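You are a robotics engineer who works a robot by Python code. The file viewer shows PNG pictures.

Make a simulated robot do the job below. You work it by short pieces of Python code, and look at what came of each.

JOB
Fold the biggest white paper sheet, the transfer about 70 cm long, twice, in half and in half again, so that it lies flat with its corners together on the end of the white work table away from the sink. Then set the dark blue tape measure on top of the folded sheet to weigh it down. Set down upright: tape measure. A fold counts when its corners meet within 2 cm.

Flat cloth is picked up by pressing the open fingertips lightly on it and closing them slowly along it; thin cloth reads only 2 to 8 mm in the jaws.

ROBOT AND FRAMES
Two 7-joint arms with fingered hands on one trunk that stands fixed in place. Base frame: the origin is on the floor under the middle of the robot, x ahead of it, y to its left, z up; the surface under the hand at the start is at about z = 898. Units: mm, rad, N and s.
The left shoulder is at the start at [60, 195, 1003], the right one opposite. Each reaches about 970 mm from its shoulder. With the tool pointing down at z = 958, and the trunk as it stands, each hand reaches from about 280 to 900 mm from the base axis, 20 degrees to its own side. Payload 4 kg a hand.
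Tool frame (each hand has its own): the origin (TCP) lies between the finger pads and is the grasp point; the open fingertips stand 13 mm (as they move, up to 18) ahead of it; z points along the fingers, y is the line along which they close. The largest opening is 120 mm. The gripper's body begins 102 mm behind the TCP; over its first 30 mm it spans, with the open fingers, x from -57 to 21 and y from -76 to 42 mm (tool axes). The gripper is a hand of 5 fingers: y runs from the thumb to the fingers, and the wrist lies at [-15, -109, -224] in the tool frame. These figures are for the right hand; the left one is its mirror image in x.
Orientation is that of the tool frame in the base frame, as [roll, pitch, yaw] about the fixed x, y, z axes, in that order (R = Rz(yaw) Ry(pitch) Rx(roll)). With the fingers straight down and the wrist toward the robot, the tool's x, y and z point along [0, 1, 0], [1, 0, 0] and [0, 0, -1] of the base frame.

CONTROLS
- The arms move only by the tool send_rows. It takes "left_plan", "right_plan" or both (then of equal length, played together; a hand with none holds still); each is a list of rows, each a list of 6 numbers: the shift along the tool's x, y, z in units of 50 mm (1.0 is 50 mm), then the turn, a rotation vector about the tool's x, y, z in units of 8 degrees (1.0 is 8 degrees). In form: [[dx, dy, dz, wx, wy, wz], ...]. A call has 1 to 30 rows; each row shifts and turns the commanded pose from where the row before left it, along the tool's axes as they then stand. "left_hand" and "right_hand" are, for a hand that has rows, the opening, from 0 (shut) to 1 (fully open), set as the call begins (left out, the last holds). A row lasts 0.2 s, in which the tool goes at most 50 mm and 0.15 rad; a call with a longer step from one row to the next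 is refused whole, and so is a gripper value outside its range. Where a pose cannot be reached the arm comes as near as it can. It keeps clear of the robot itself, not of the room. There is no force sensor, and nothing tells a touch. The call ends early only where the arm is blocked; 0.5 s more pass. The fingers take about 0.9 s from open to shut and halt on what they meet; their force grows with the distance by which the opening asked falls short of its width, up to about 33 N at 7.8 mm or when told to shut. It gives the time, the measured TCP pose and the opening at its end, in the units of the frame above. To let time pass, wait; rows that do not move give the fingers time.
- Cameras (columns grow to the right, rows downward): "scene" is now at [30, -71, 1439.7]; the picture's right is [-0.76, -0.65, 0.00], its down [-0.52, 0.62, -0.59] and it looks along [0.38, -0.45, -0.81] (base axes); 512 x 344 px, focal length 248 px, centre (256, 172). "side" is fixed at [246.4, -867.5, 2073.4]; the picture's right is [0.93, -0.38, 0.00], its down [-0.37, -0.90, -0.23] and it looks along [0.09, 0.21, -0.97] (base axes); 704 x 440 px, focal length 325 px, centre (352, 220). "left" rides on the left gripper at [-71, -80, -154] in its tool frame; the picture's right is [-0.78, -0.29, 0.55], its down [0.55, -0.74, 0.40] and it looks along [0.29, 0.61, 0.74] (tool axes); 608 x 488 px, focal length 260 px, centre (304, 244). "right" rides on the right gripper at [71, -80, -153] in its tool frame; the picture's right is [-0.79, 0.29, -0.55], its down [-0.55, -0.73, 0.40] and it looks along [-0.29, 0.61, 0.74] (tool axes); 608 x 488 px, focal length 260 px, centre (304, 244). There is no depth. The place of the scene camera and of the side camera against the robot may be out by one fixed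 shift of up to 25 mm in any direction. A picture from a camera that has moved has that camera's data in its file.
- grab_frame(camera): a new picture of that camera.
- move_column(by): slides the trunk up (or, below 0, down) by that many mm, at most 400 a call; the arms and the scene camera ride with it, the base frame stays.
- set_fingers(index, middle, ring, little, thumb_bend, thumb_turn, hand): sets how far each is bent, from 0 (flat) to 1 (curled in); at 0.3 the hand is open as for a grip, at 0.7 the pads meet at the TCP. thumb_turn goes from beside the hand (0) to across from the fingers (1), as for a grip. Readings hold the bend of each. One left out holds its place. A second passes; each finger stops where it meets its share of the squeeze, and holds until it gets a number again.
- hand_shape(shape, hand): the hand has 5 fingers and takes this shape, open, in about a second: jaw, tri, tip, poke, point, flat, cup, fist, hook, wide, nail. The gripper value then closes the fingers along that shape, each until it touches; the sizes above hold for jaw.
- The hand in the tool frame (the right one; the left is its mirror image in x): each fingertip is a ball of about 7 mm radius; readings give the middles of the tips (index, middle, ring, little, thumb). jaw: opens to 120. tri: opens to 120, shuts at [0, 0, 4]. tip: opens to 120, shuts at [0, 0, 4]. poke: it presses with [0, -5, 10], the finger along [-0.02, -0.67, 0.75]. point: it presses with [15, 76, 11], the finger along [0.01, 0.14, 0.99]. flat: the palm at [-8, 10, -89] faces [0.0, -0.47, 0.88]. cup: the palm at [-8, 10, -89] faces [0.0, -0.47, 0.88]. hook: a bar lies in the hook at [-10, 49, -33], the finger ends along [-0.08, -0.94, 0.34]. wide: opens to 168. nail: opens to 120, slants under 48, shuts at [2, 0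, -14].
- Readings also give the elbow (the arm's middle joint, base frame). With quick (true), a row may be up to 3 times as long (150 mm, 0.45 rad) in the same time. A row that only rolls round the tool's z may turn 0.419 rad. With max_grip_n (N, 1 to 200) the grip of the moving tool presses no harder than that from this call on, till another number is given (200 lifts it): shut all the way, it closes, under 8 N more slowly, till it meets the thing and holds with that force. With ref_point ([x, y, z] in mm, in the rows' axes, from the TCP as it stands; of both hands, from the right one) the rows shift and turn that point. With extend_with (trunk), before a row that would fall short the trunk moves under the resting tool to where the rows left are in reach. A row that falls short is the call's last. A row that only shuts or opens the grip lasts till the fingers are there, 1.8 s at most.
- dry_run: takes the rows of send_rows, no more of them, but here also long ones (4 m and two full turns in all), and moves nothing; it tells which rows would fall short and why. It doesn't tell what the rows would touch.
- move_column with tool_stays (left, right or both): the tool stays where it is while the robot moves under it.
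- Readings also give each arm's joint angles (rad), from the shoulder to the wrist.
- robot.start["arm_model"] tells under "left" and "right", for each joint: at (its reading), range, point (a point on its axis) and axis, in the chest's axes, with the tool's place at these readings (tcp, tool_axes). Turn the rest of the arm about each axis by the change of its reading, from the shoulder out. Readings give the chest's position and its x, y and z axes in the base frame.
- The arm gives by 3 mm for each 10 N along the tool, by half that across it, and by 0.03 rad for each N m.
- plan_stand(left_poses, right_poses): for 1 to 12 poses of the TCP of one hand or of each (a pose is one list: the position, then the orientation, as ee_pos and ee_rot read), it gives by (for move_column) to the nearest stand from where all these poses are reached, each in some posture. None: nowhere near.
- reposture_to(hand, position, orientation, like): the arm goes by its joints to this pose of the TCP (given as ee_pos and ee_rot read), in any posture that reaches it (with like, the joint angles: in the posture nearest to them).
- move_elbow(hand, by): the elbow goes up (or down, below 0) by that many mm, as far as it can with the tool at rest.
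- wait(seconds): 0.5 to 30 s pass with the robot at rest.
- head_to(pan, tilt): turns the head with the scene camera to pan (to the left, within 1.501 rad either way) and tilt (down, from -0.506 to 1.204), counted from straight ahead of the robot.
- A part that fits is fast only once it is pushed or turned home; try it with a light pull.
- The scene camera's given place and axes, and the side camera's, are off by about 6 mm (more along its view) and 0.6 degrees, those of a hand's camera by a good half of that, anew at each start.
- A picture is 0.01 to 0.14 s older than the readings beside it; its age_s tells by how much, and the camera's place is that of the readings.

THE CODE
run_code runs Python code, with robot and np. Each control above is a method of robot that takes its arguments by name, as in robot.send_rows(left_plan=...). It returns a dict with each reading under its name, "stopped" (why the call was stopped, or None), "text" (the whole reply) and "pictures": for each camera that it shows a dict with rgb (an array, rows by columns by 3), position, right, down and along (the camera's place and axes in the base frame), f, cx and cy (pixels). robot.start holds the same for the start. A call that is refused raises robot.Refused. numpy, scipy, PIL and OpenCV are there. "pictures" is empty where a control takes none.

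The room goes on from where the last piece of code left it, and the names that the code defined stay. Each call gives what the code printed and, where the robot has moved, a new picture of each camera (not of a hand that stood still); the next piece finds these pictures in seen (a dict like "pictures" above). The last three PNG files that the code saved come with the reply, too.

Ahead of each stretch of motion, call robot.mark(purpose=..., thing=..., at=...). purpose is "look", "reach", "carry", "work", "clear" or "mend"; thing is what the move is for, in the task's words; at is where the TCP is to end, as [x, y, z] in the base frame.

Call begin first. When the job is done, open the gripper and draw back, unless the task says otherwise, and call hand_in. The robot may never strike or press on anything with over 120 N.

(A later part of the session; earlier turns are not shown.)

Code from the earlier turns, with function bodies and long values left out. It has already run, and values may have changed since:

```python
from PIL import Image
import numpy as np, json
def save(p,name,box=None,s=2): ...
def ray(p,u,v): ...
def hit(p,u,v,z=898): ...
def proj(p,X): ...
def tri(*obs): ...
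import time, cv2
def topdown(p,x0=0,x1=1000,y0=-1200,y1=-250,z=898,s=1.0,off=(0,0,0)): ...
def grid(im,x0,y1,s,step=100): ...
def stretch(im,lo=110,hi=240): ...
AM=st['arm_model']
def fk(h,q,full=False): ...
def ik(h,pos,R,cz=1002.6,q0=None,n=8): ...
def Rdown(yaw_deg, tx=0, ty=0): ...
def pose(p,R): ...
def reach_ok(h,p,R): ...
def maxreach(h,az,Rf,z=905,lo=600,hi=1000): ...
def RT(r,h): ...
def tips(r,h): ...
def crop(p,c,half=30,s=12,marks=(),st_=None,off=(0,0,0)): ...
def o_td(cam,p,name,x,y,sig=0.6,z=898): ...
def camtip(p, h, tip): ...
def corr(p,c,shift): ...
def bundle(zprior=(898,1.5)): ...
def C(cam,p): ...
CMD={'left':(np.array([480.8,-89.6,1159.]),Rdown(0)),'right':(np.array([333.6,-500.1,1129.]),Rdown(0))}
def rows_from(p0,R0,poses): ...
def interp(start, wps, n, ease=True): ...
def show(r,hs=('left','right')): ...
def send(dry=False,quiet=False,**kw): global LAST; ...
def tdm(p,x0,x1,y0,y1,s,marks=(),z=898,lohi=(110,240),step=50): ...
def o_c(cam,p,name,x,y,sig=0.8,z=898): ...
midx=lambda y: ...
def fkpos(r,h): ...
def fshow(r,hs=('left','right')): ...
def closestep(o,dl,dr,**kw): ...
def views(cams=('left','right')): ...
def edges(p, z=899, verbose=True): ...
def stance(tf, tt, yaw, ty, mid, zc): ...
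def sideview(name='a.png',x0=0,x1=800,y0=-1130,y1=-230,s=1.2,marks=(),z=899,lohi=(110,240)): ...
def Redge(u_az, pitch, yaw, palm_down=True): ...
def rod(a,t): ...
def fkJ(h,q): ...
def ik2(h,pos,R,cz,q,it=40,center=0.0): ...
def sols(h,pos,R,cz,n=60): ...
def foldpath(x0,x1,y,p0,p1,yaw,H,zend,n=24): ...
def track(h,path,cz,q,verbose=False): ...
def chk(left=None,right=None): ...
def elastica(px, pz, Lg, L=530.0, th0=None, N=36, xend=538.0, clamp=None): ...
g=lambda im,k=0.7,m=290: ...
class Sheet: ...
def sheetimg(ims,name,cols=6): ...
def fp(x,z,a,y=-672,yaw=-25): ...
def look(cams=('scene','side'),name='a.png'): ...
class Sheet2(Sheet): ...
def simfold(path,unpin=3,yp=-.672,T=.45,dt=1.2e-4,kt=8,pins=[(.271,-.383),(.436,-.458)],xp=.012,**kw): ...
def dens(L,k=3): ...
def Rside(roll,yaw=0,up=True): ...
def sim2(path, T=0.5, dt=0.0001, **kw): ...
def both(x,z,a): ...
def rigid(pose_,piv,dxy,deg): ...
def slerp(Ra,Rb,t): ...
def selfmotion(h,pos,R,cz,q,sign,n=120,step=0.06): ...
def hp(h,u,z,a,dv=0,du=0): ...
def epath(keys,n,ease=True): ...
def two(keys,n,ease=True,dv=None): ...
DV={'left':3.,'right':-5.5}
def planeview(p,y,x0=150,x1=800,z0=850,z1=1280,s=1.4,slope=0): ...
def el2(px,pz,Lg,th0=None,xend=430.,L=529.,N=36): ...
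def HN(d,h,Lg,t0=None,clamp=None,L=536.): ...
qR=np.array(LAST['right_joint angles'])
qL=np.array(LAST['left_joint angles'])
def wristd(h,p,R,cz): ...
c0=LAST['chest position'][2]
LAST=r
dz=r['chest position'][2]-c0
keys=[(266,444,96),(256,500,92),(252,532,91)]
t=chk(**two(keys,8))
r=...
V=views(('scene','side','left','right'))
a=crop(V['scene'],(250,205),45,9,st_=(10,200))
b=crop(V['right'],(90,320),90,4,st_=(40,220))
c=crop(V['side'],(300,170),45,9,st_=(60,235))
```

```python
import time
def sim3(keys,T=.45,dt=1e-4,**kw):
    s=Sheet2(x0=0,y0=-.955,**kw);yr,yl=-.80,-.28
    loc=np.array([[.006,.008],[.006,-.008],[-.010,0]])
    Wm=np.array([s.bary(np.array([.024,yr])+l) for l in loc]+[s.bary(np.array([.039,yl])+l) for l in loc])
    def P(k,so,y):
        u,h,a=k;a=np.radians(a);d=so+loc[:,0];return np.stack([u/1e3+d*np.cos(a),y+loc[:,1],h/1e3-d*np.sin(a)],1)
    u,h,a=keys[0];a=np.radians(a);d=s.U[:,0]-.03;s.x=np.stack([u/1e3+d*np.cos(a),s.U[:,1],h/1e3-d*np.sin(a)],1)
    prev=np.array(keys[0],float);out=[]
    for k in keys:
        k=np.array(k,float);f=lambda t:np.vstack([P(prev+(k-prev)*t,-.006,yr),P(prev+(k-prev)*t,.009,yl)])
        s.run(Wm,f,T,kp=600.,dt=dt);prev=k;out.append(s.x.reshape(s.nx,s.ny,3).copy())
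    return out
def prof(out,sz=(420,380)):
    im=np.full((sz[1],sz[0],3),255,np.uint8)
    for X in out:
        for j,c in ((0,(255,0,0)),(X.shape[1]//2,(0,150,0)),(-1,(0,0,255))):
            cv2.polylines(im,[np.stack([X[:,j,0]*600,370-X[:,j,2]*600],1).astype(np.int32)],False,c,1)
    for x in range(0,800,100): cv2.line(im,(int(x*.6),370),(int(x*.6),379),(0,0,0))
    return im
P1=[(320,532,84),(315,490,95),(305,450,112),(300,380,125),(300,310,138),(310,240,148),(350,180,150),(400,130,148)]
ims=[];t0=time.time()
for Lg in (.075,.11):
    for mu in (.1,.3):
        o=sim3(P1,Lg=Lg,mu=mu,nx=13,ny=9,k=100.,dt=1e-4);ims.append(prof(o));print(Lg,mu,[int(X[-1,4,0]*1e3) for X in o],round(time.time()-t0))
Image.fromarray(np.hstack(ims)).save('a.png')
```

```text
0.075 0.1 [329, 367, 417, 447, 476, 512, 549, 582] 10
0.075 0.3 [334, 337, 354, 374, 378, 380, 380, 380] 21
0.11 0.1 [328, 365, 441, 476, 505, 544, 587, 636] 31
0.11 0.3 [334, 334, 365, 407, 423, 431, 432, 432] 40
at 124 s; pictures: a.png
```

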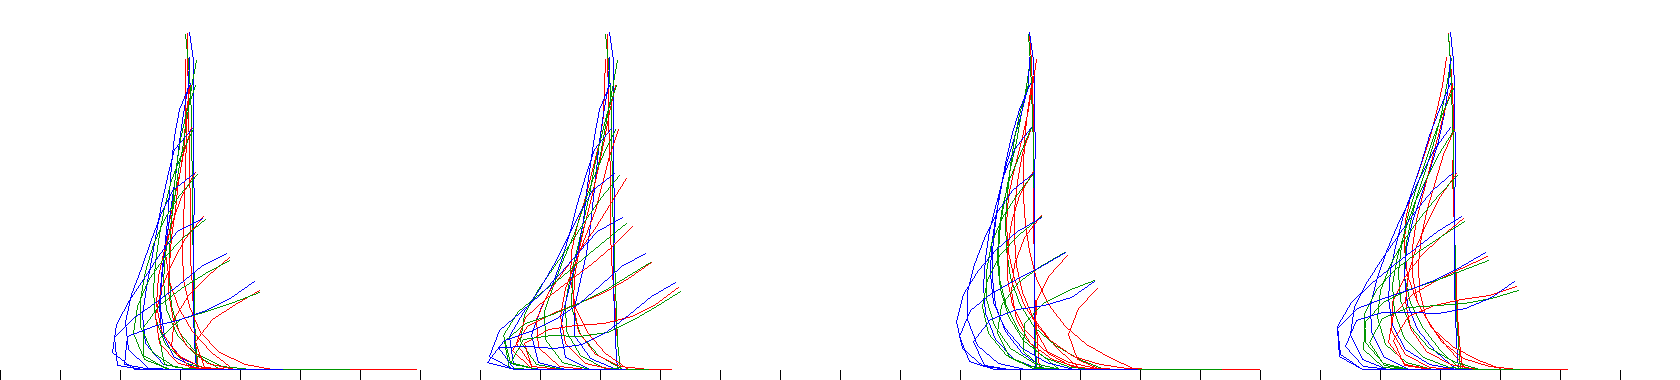

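```python
robot.mark(purpose='work',thing='white paper sheet',at=[300,-806,1320])
A=two([(252,532,91),(285,537,87),(315,536,84)],6);B=two([(315,536,84),(308,495,95),(300,455,111),(298,410,121)],11)
kw={h:A[h]+B[h] for h in A}
t=chk(**kw);print(t)
if 'short' not in t:
    r=send(**kw)
V=look(('scene','side'),'a.png')
```

```text
every row is in reach
t 128.5 stopped None chest 1168.5
left [ 282.  -282.1 1299.5] err [-1.9 -3.2 -0.7] rot [ 0.3  0.  -0.3] w 0.1 elbow [406.3, 251.1, 1223.9]
right [ 293.7 -804.  1318.1] err [3.4 3.3 2.1] rot [-0.1  0.2 -0.1] w 0.1 elbow [87.3, -417.5, 1442.0]
at 129 s; pictures: scene, right, left, side, a.png
```

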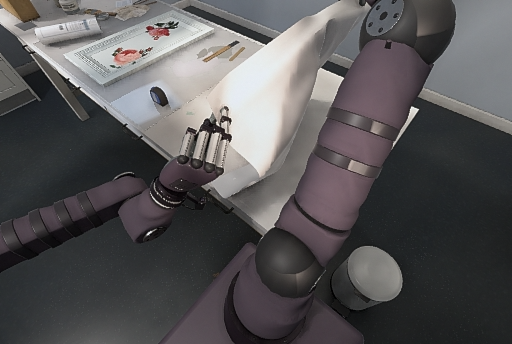

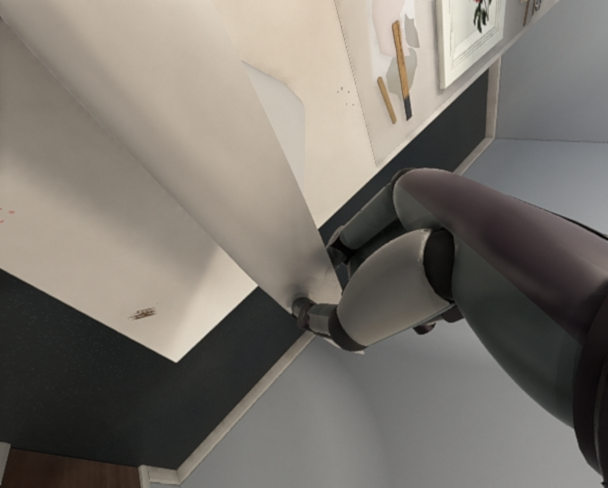

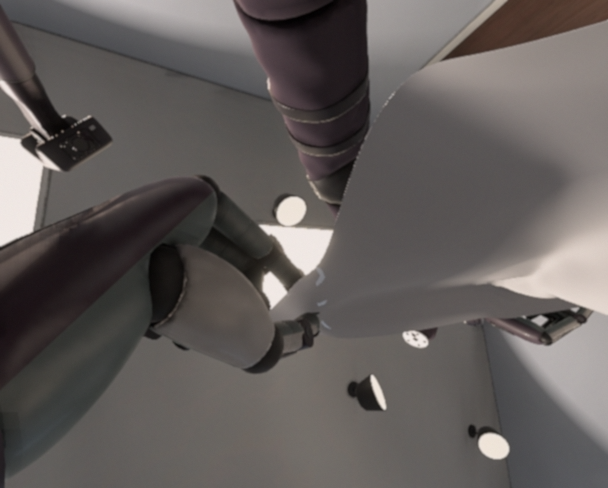

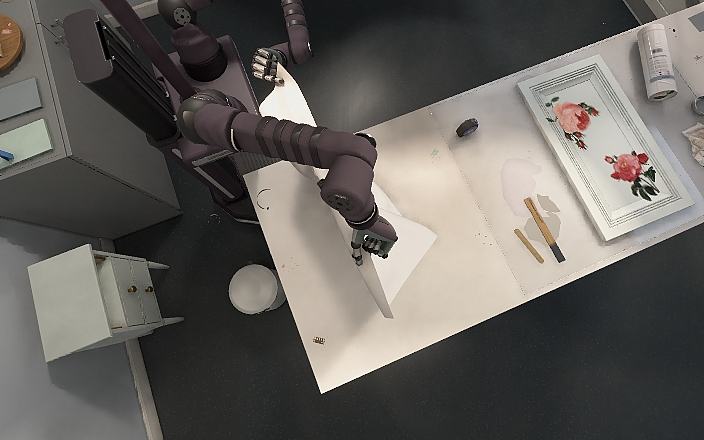

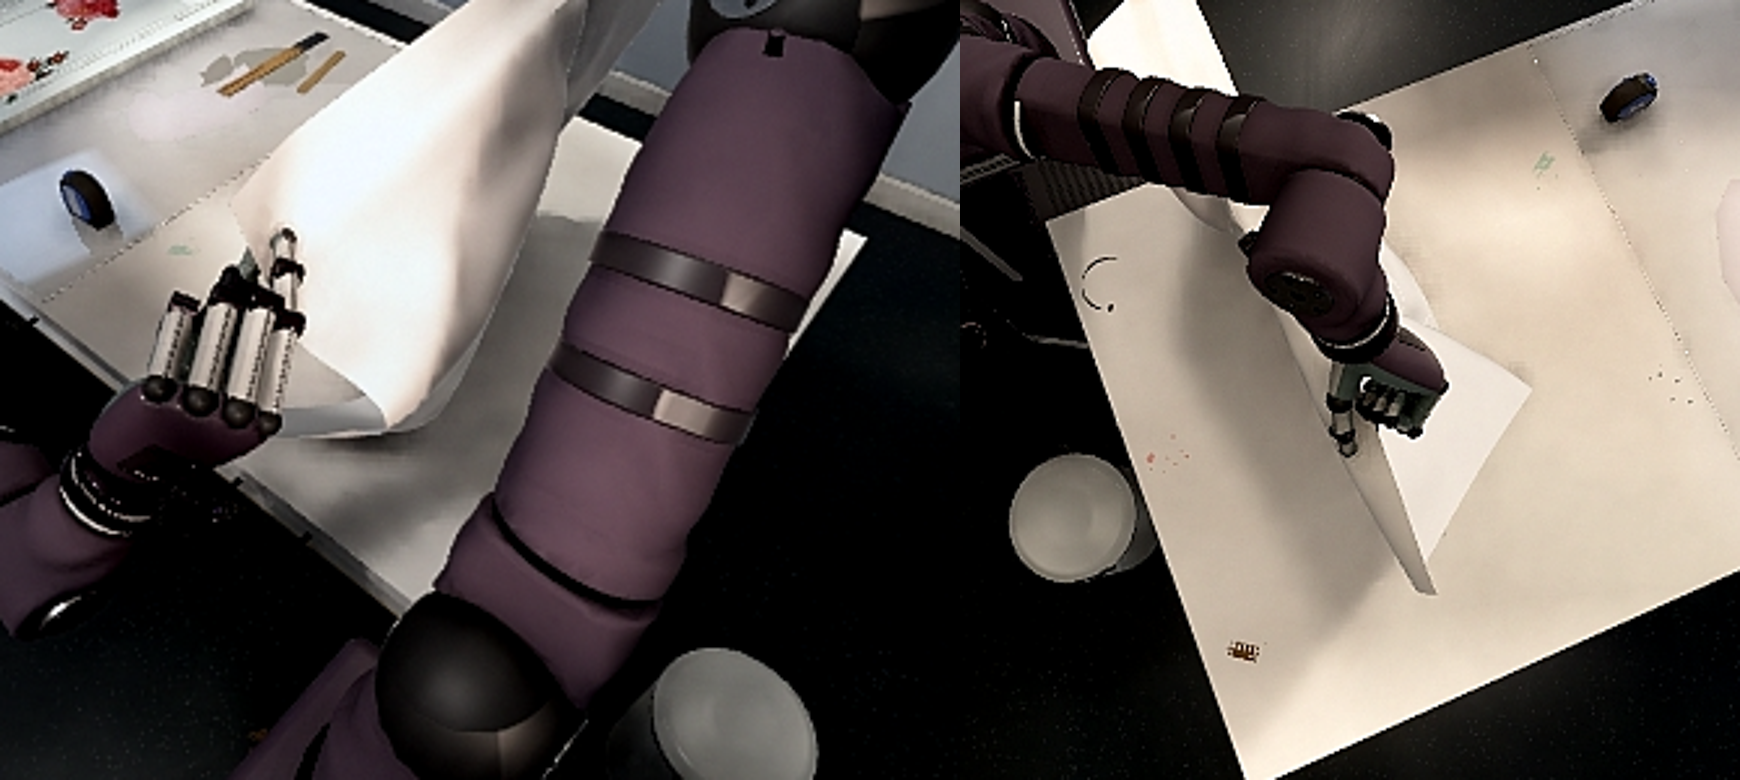

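```python
V=views(('scene','side','left','right'))
Image.fromarray(stretch(V['side']['rgb'],90,240)).crop((245,55,465,335)).resize((880,1120),Image.BICUBIC).save('a.png')
Image.fromarray(stretch(V['right']['rgb'],60,230)).crop((0,0,400,400)).resize((1200,1200),Image.BICUBIC).save('b.png')
Image.fromarray(stretch(V['scene']['rgb'],60,250)).crop((170,0,400,220)).resize((1150,1100),Image.BICUBIC).save('c.png')
print(tri((C('side',V['side']),437.5,236),(C('right',V['right']),304,103)))
print(LAST['left_fingertips'],LAST['right_fingertips'],LAST['right_joint angles'])
```

```text
(array([ 590.5, -801.3,  968.5]), [array([ 0.1, -0.1]), array([-0.1,  0.2])])
[[-1.3, 3.1, 7.6], [8.0, -5.6, -70.6], [23.9, -5.8, -77.9], [38.4, -6.9, -84.0], [5.5, -8.0, 4.6]] [[0.6, 3.0, 6.8], [-8.0, -5.1, -70.2], [-24.1, -6.4, -78.3], [-38.0, -7.7, -84.0], [-3.5, -5.0, 2.4]] [-1.504, -0.284, -1.99, 1.072, -0.808, 1.319, -0.965]
at 130 s; pictures: a.png, b.png, c.png
```

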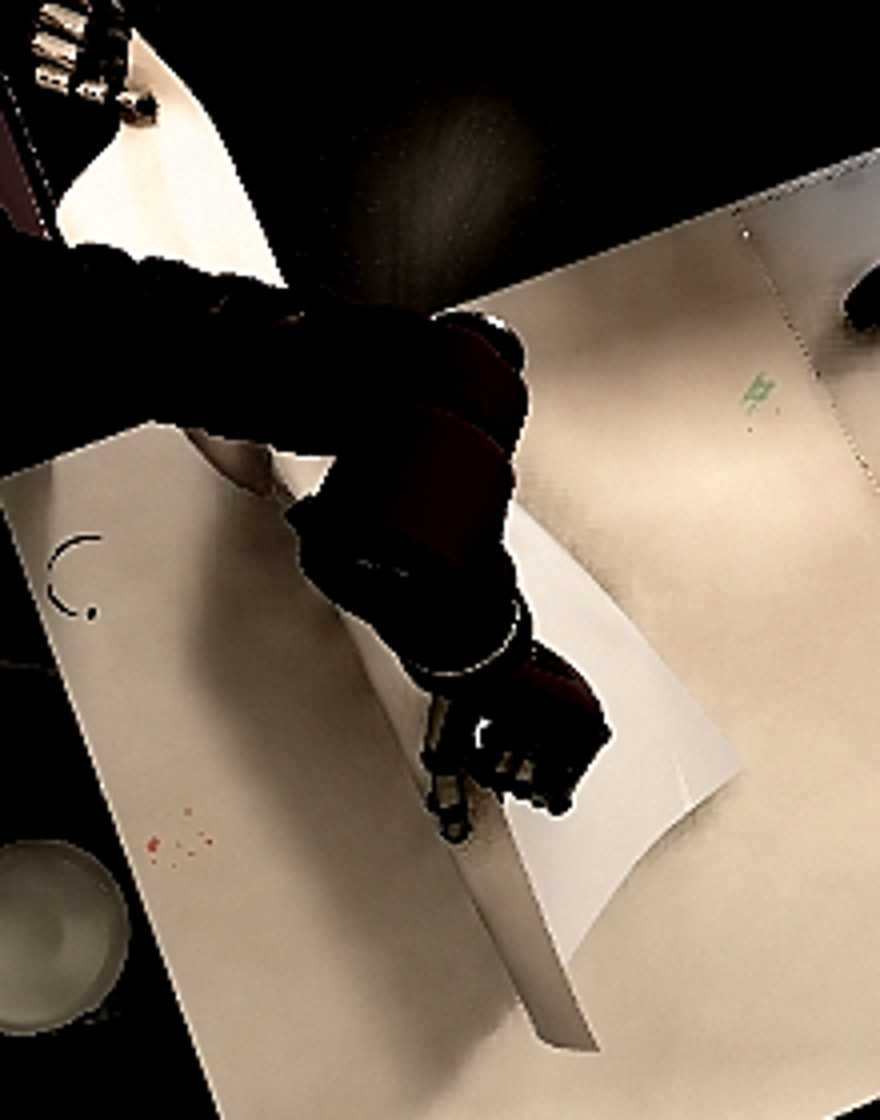

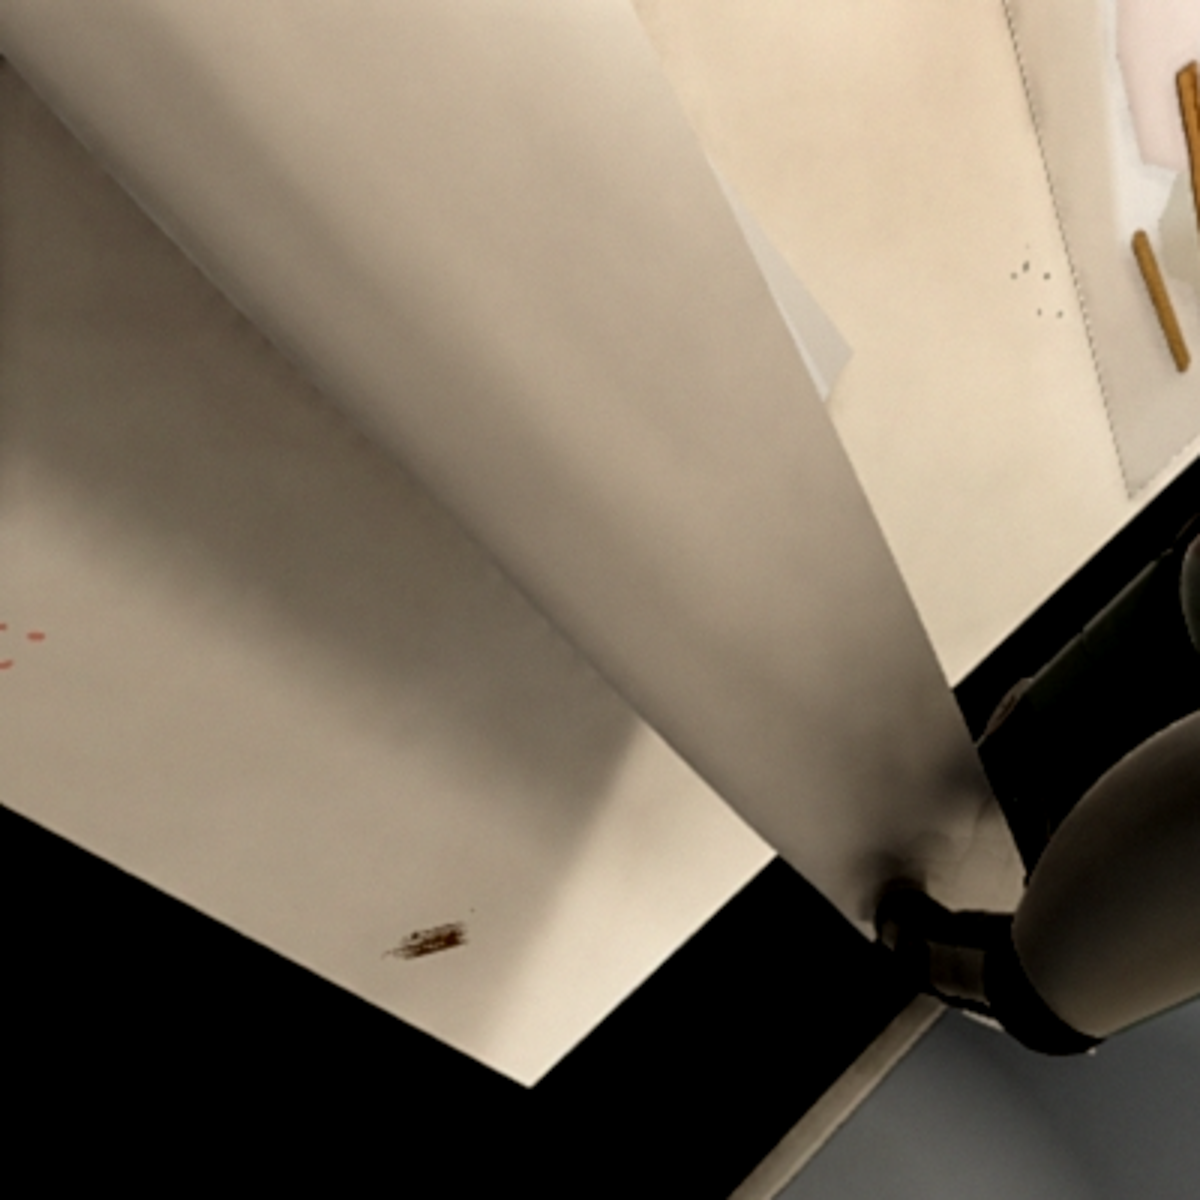

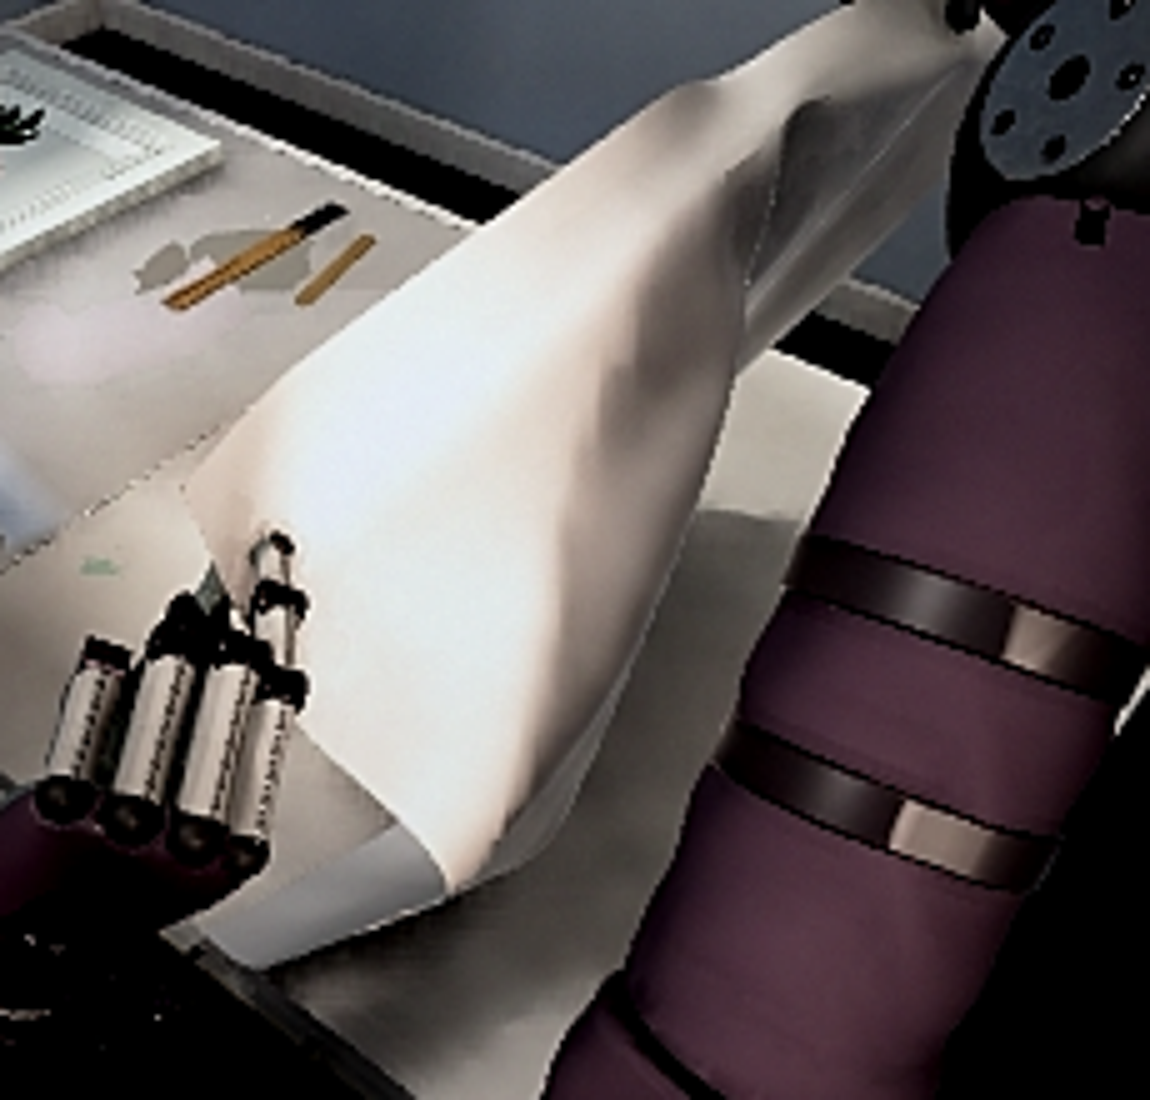

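```python
time.sleep(2.0)
V=views(('scene','side','left','right'))
Image.fromarray(tdm(C('side',V['side']),0,800,-1130,-130,1.1,z=899,step=100,lohi=(90,240))).save('a.png')
Image.fromarray(stretch(V['scene']['rgb'],60,250)).crop((170,0,400,220)).resize((1150,1100),Image.BICUBIC).save('c.png')
Image.fromarray(np.hstack([stretch(V['left']['rgb'],30,230),stretch(V['right']['rgb'],30,230)])).save('b.png')
```

```text
at 130 s; pictures: a.png, c.png, b.png
```

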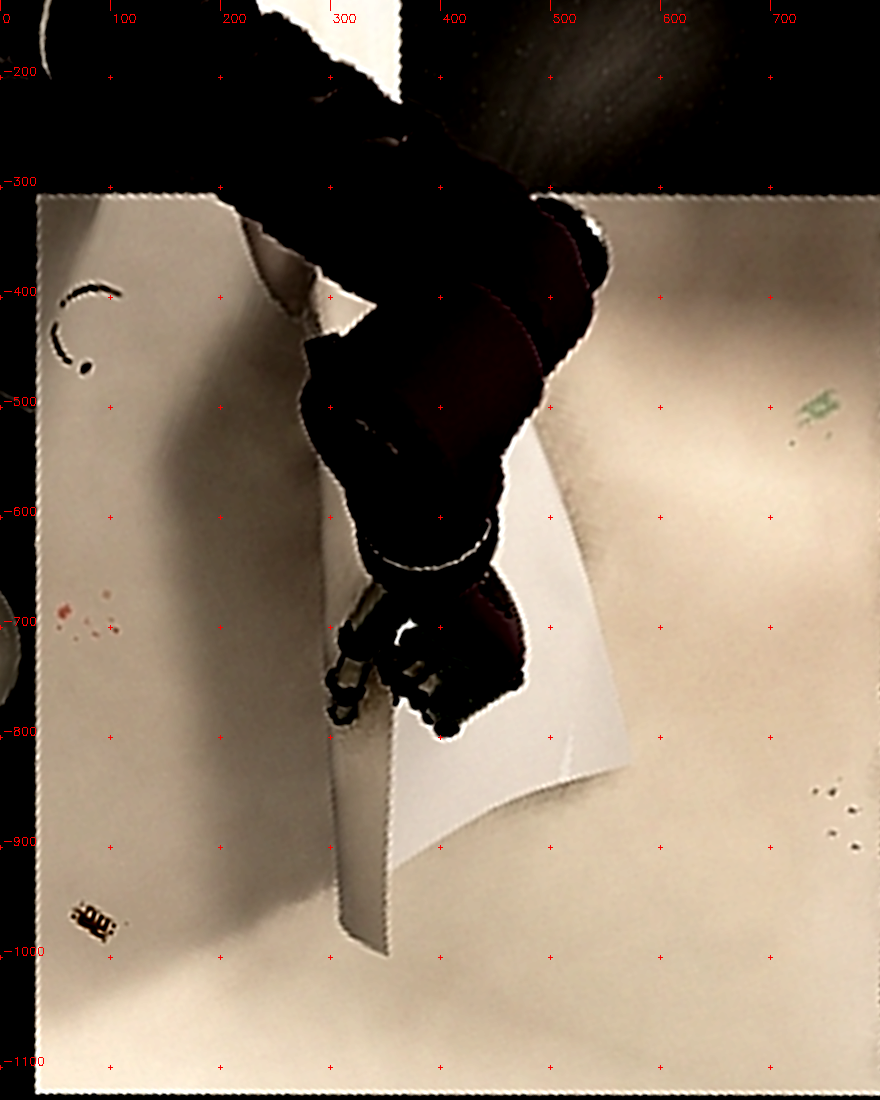

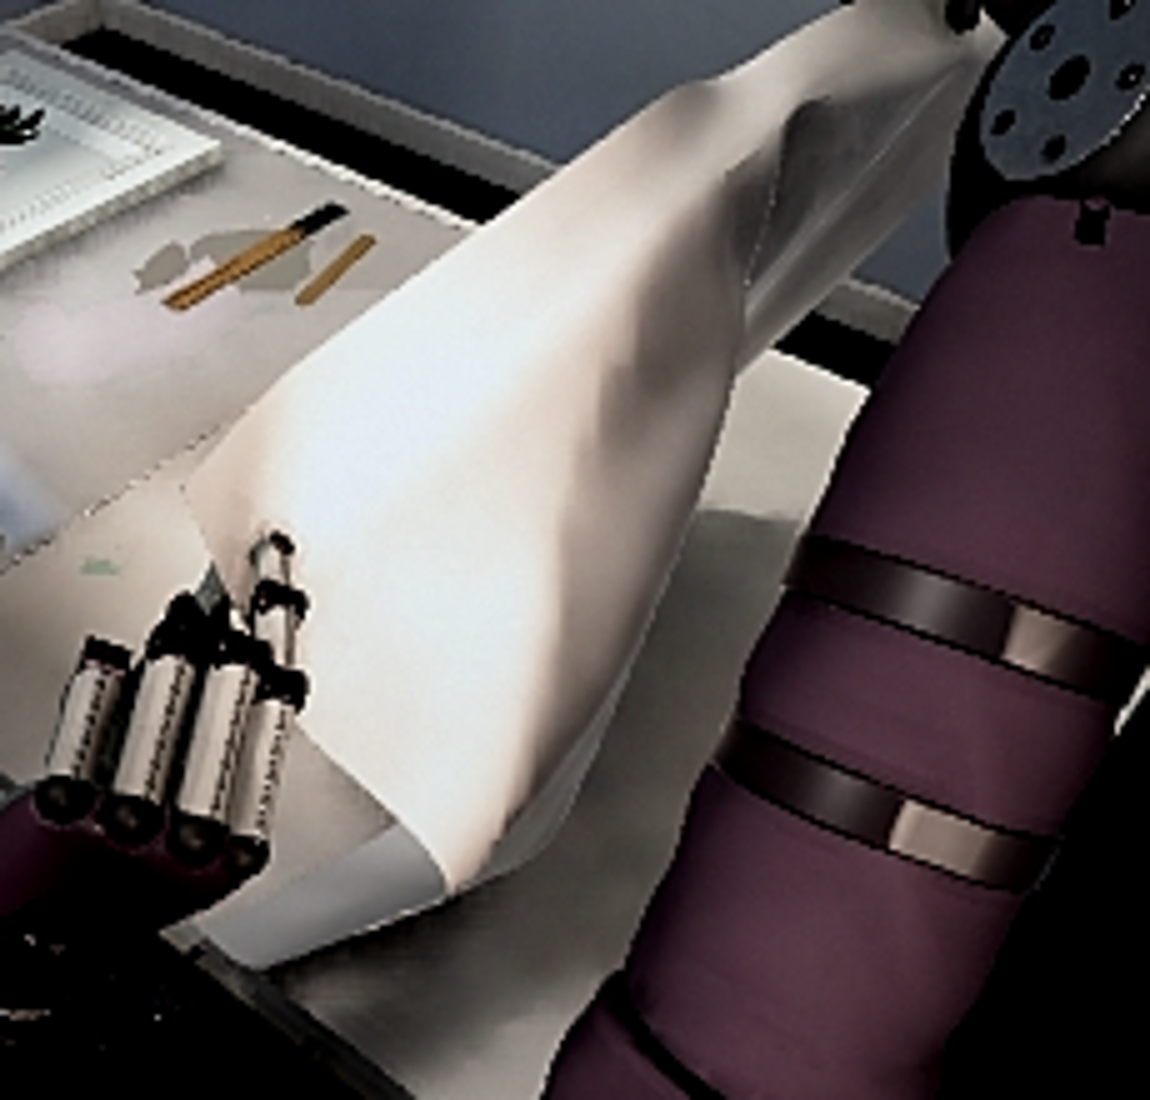

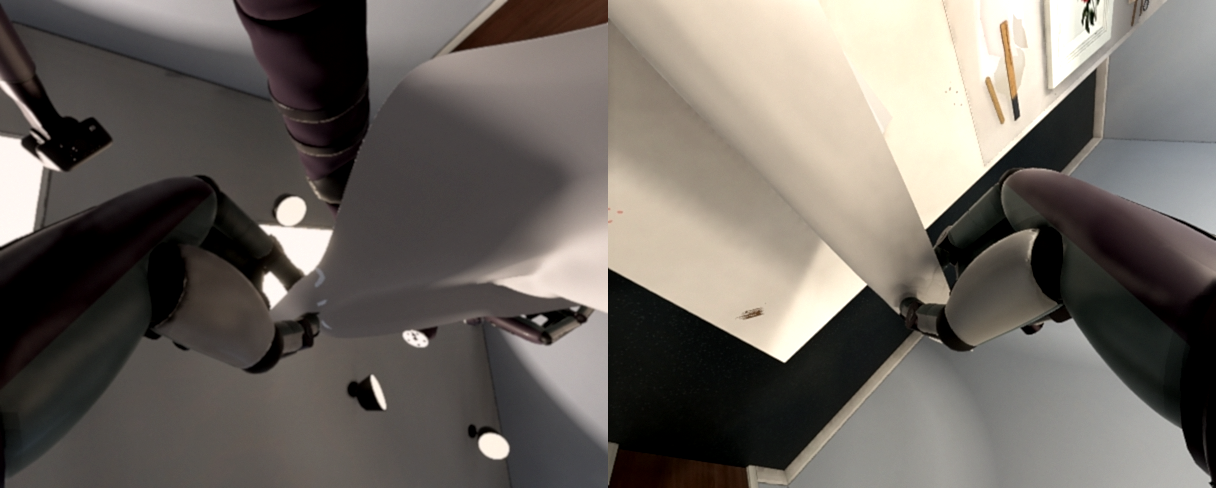

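```python
cs,cd,cl,cr=[C(c,V[c]) for c in ('scene','side','left','right')]
print('kink',tri((cs,260,178),(cl,411,73)))
for u,v in[(255,968),(200,920),(300,870),(400,825)]: print(hit(cs,170+u/5,v/5,899))
print('C',tri((cd,*proj(cd,[572,-825,899])),(cr,284,117)))
a=crop(V['scene'],(235,175),40,12,st_=(20,220));Image.fromarray(a).save('a.png')
Image.fromarray(stretch(V['left']['rgb'],30,200)).crop((250,0,608,400)).resize((1074,1200),Image.BICUBIC).save('b.png')
```

```text
kink (array([ 190.5, -275.9, 1195.2]), [array([0.2, 0.7]), array([-0.2,  4. ])])
[ 376.8 -305.9  899. ]
[ 431.  -308.7  899. ]
[ 408.1 -380.8  899. ]
[ 380.9 -453.7  899. ]
C (array([ 575.5, -822.8,  895.9]), [array([ 0.4, -0.8]), array([-0.5,  1.5])])
at 130 s; pictures: a.png, b.png
```

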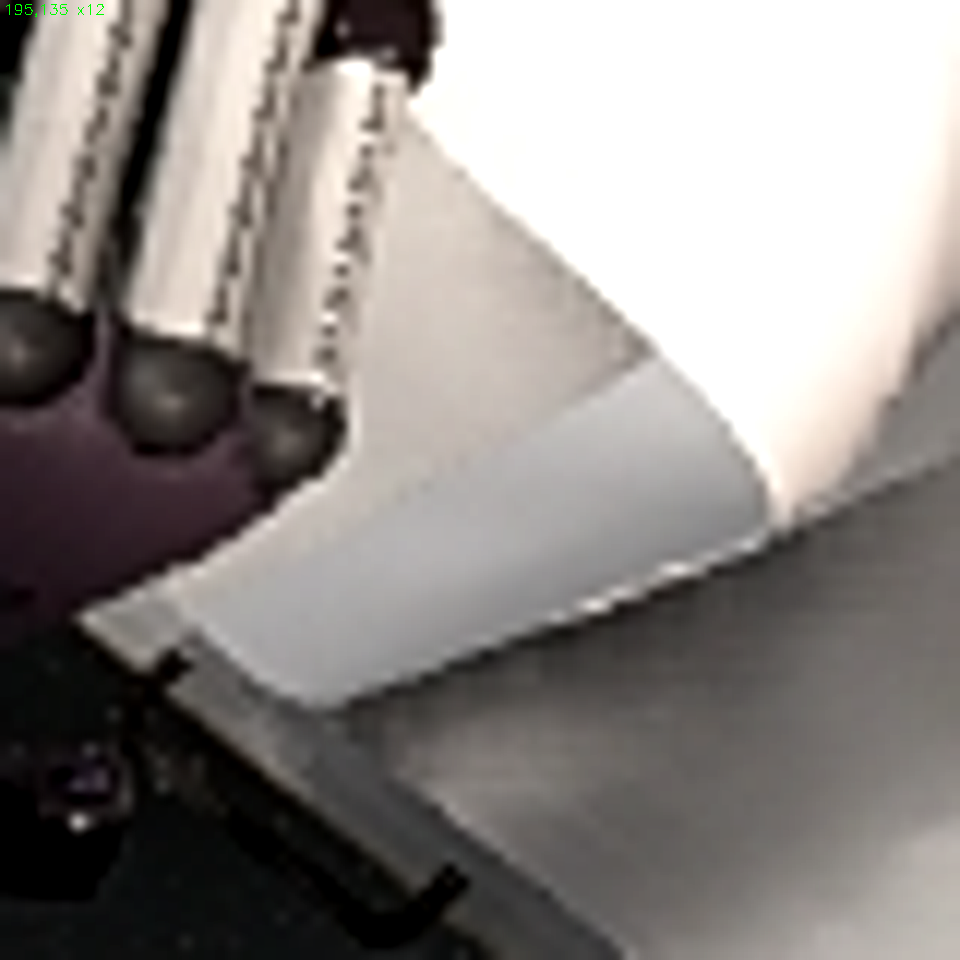

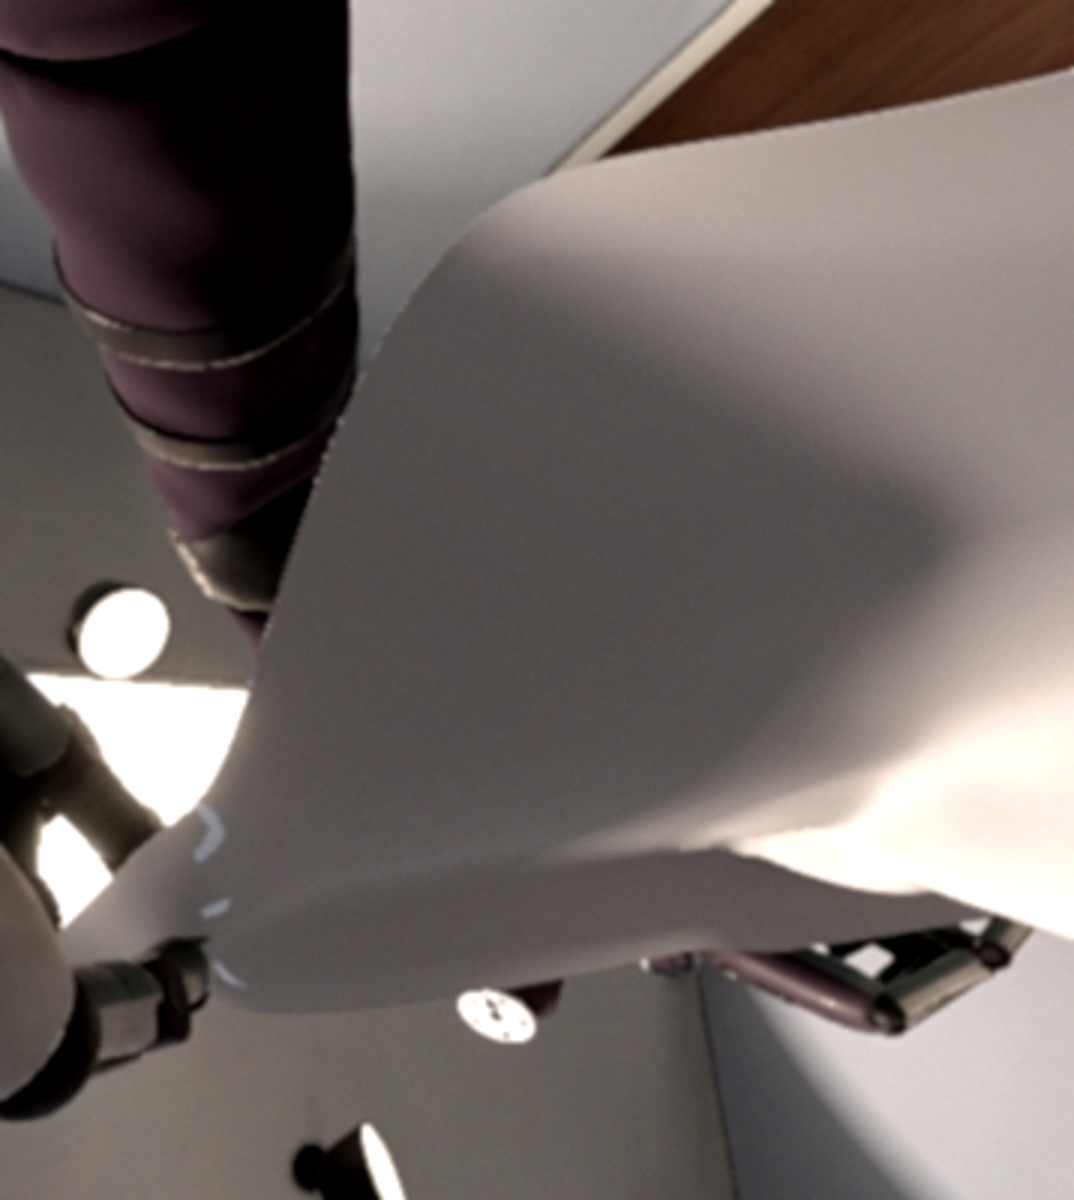

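```python
r=robot.wait(seconds=0.5);LAST=r
for h in ('left','right'):
    print(h,np.round(np.array(r[h+'_ee_pos'])-CMD[h][0],1),r[h+'_fingertips'][0],r[h+'_fingertips'][4])
print(r['chest position'])
```

```text
left [-1.9 -2.9 -0.9] [-1.3, 3.1, 7.6] [5.5, -8.0, 4.6]
right [2.6 3.7 1.6] [0.6, 3.0, 6.8] [-3.5, -5.0, 2.4]
[1.7, -1.8, 1168.4]
at 131 s; pictures: scene, side
```

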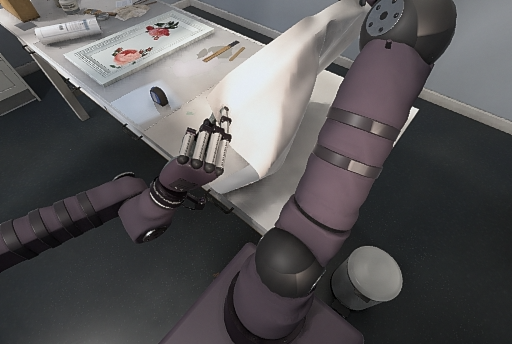

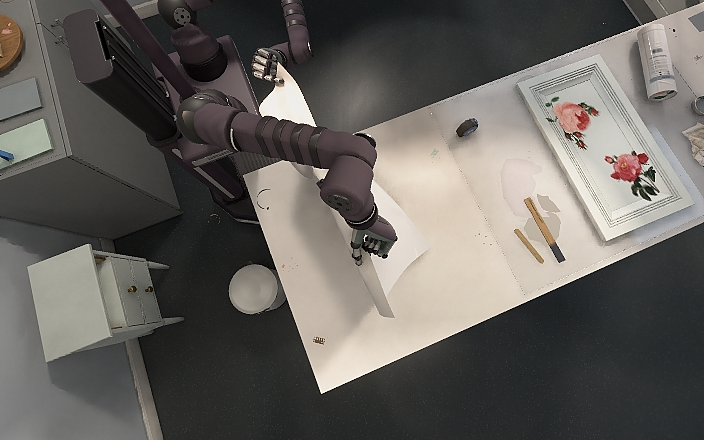

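```python
robot.mark(purpose='mend',thing='white paper sheet',at=[290,-800,1316])
DV={'left':-3.5,'right':1.0}
kw={h:interp(CMD[h],[hp(h,298,410,121,DV[h])],3) for h in ('left','right')}
r=send(**kw)
time.sleep(1.0)
V=look(('scene','side'),'a.png')
print(r['left_fingertips'][4],r['right_fingertips'][4])
```

```text
t 132.0 stopped None chest 1168.4
left [ 284.  -285.5 1299.8] err [ 0.2 -0.1 -0.4] rot [ 0.2  0.1 -0.2] w 0.1 elbow [407.3, 248.7, 1225.3]
right [ 291.1 -799.3 1317.3] err [0.7 1.5 1.3] rot [-0.2  0.1 -0.1] w 0.1 elbow [84.5, -411.2, 1449.4]
[5.5, -8.0, 4.6] [-3.5, -5.0, 2.4]
at 132 s; pictures: scene, right, left, side, a.png
```

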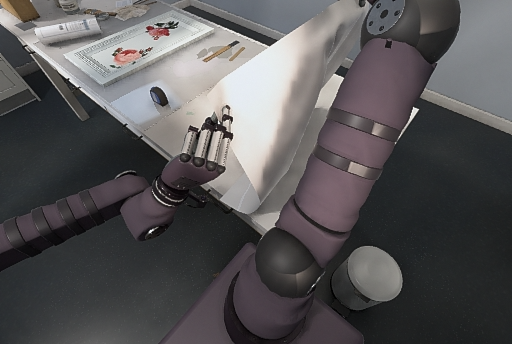

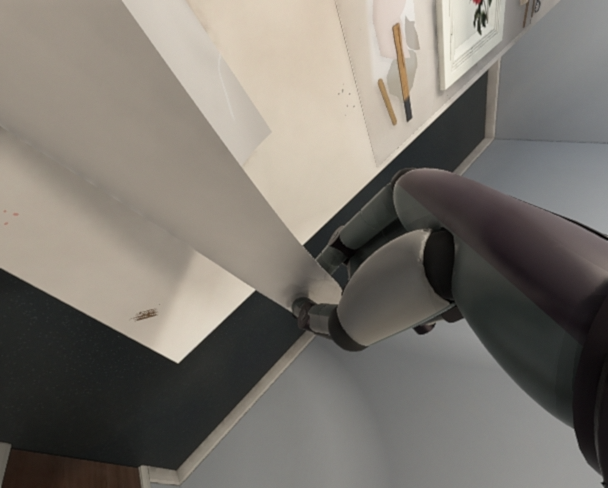

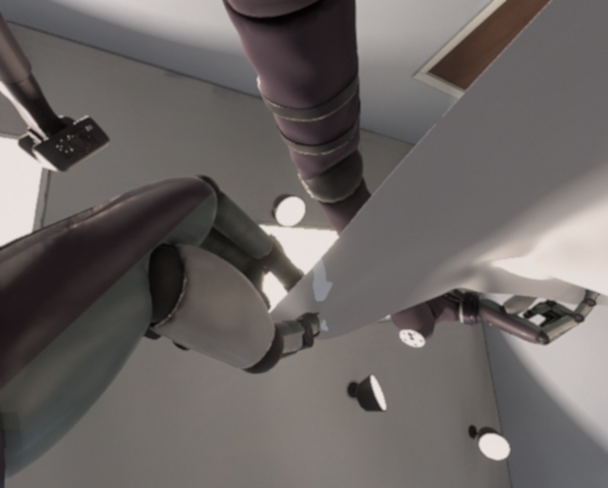

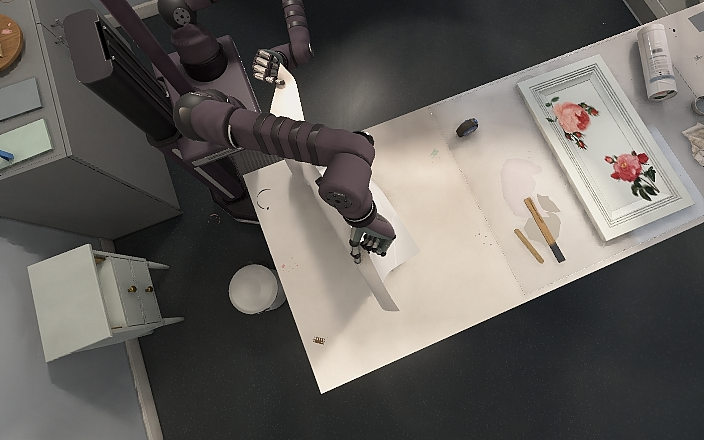

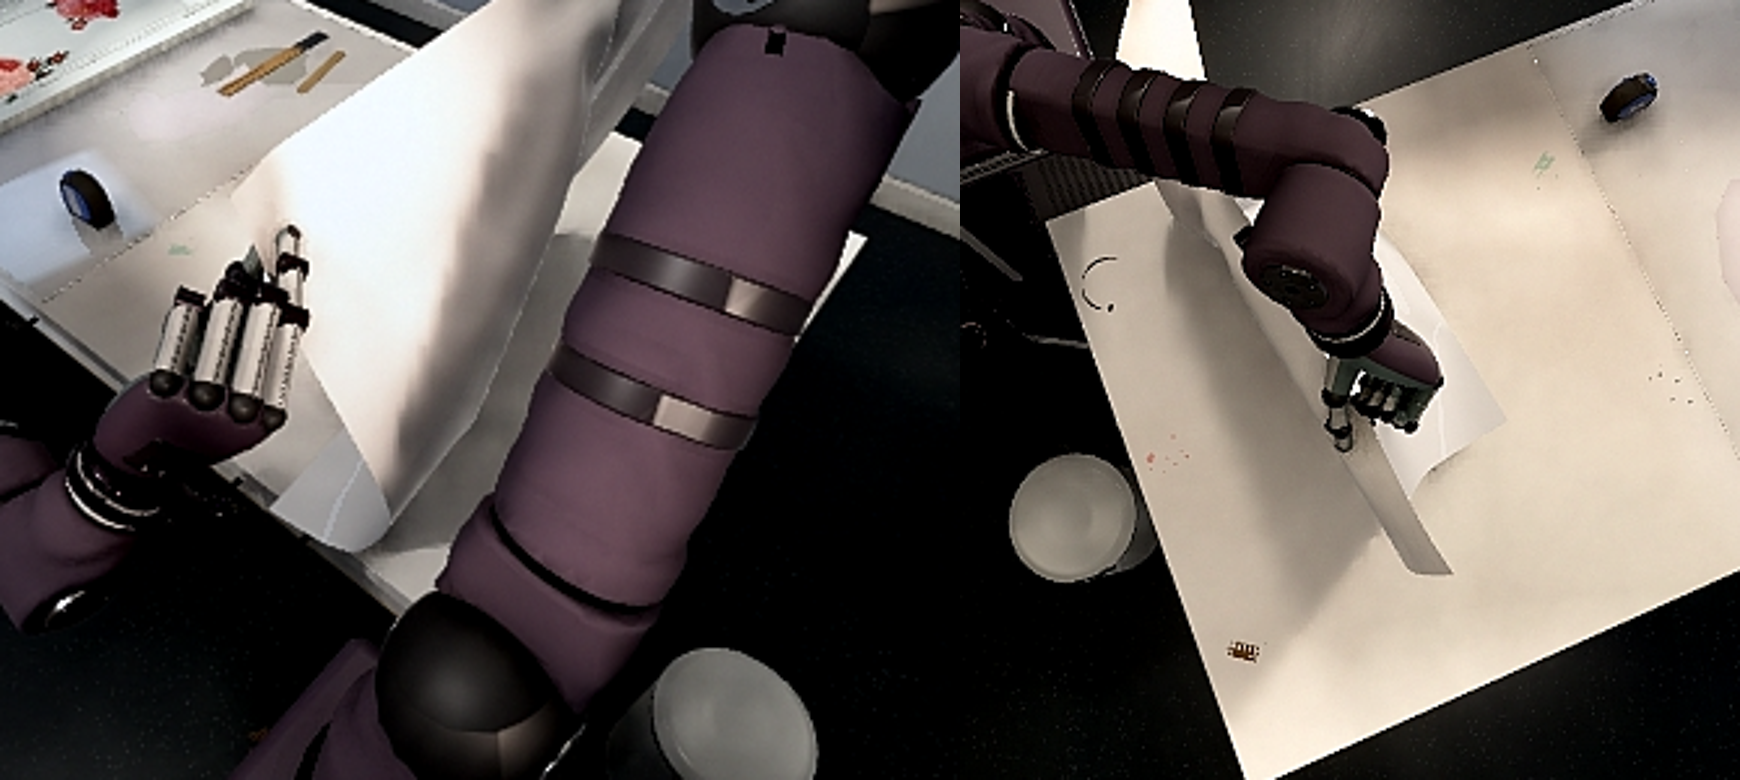

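```python
DV={'left':-6,'right':5.5}
kw={h:interp(CMD[h],[hp(h,296,395,122,DV[h])],3) for h in ('left','right')}
r=send(**kw)
time.sleep(1.0)
V=views(('scene','side','left','right'))
def both(V,name='a.png',x0=0,x1=750,y0=-1100,y1=-150):
    a=tdm(C('side',V['side']),x0,x1,y0,y1,0.95,z=899,step=100,lohi=(90,240))
    b=np.array(Image.fromarray(stretch(V['scene']['rgb'],40,250)).crop((150,0,420,260)).resize((int(a.shape[0]*270/260),a.shape[0]),Image.BICUBIC))
    Image.fromarray(np.hstack([a,b])).save(name)
both(V)
```

```text
t 133.4 stopped None chest 1168.4
left [ 282.1 -287.9 1284.2] err [ 0.5 -0.1 -1.1] rot [ 0.  -0.   0.1] w 0.1 elbow [407.9, 241.4, 1213.8]
right [ 289.  -793.5 1302.2] err [0.4 2.7 1.3] rot [-0.2 -0.1 -0.2] w 0.1 elbow [81.8, -406.0, 1454.8]
at 133 s; pictures: scene, right, left, side, a.png
```

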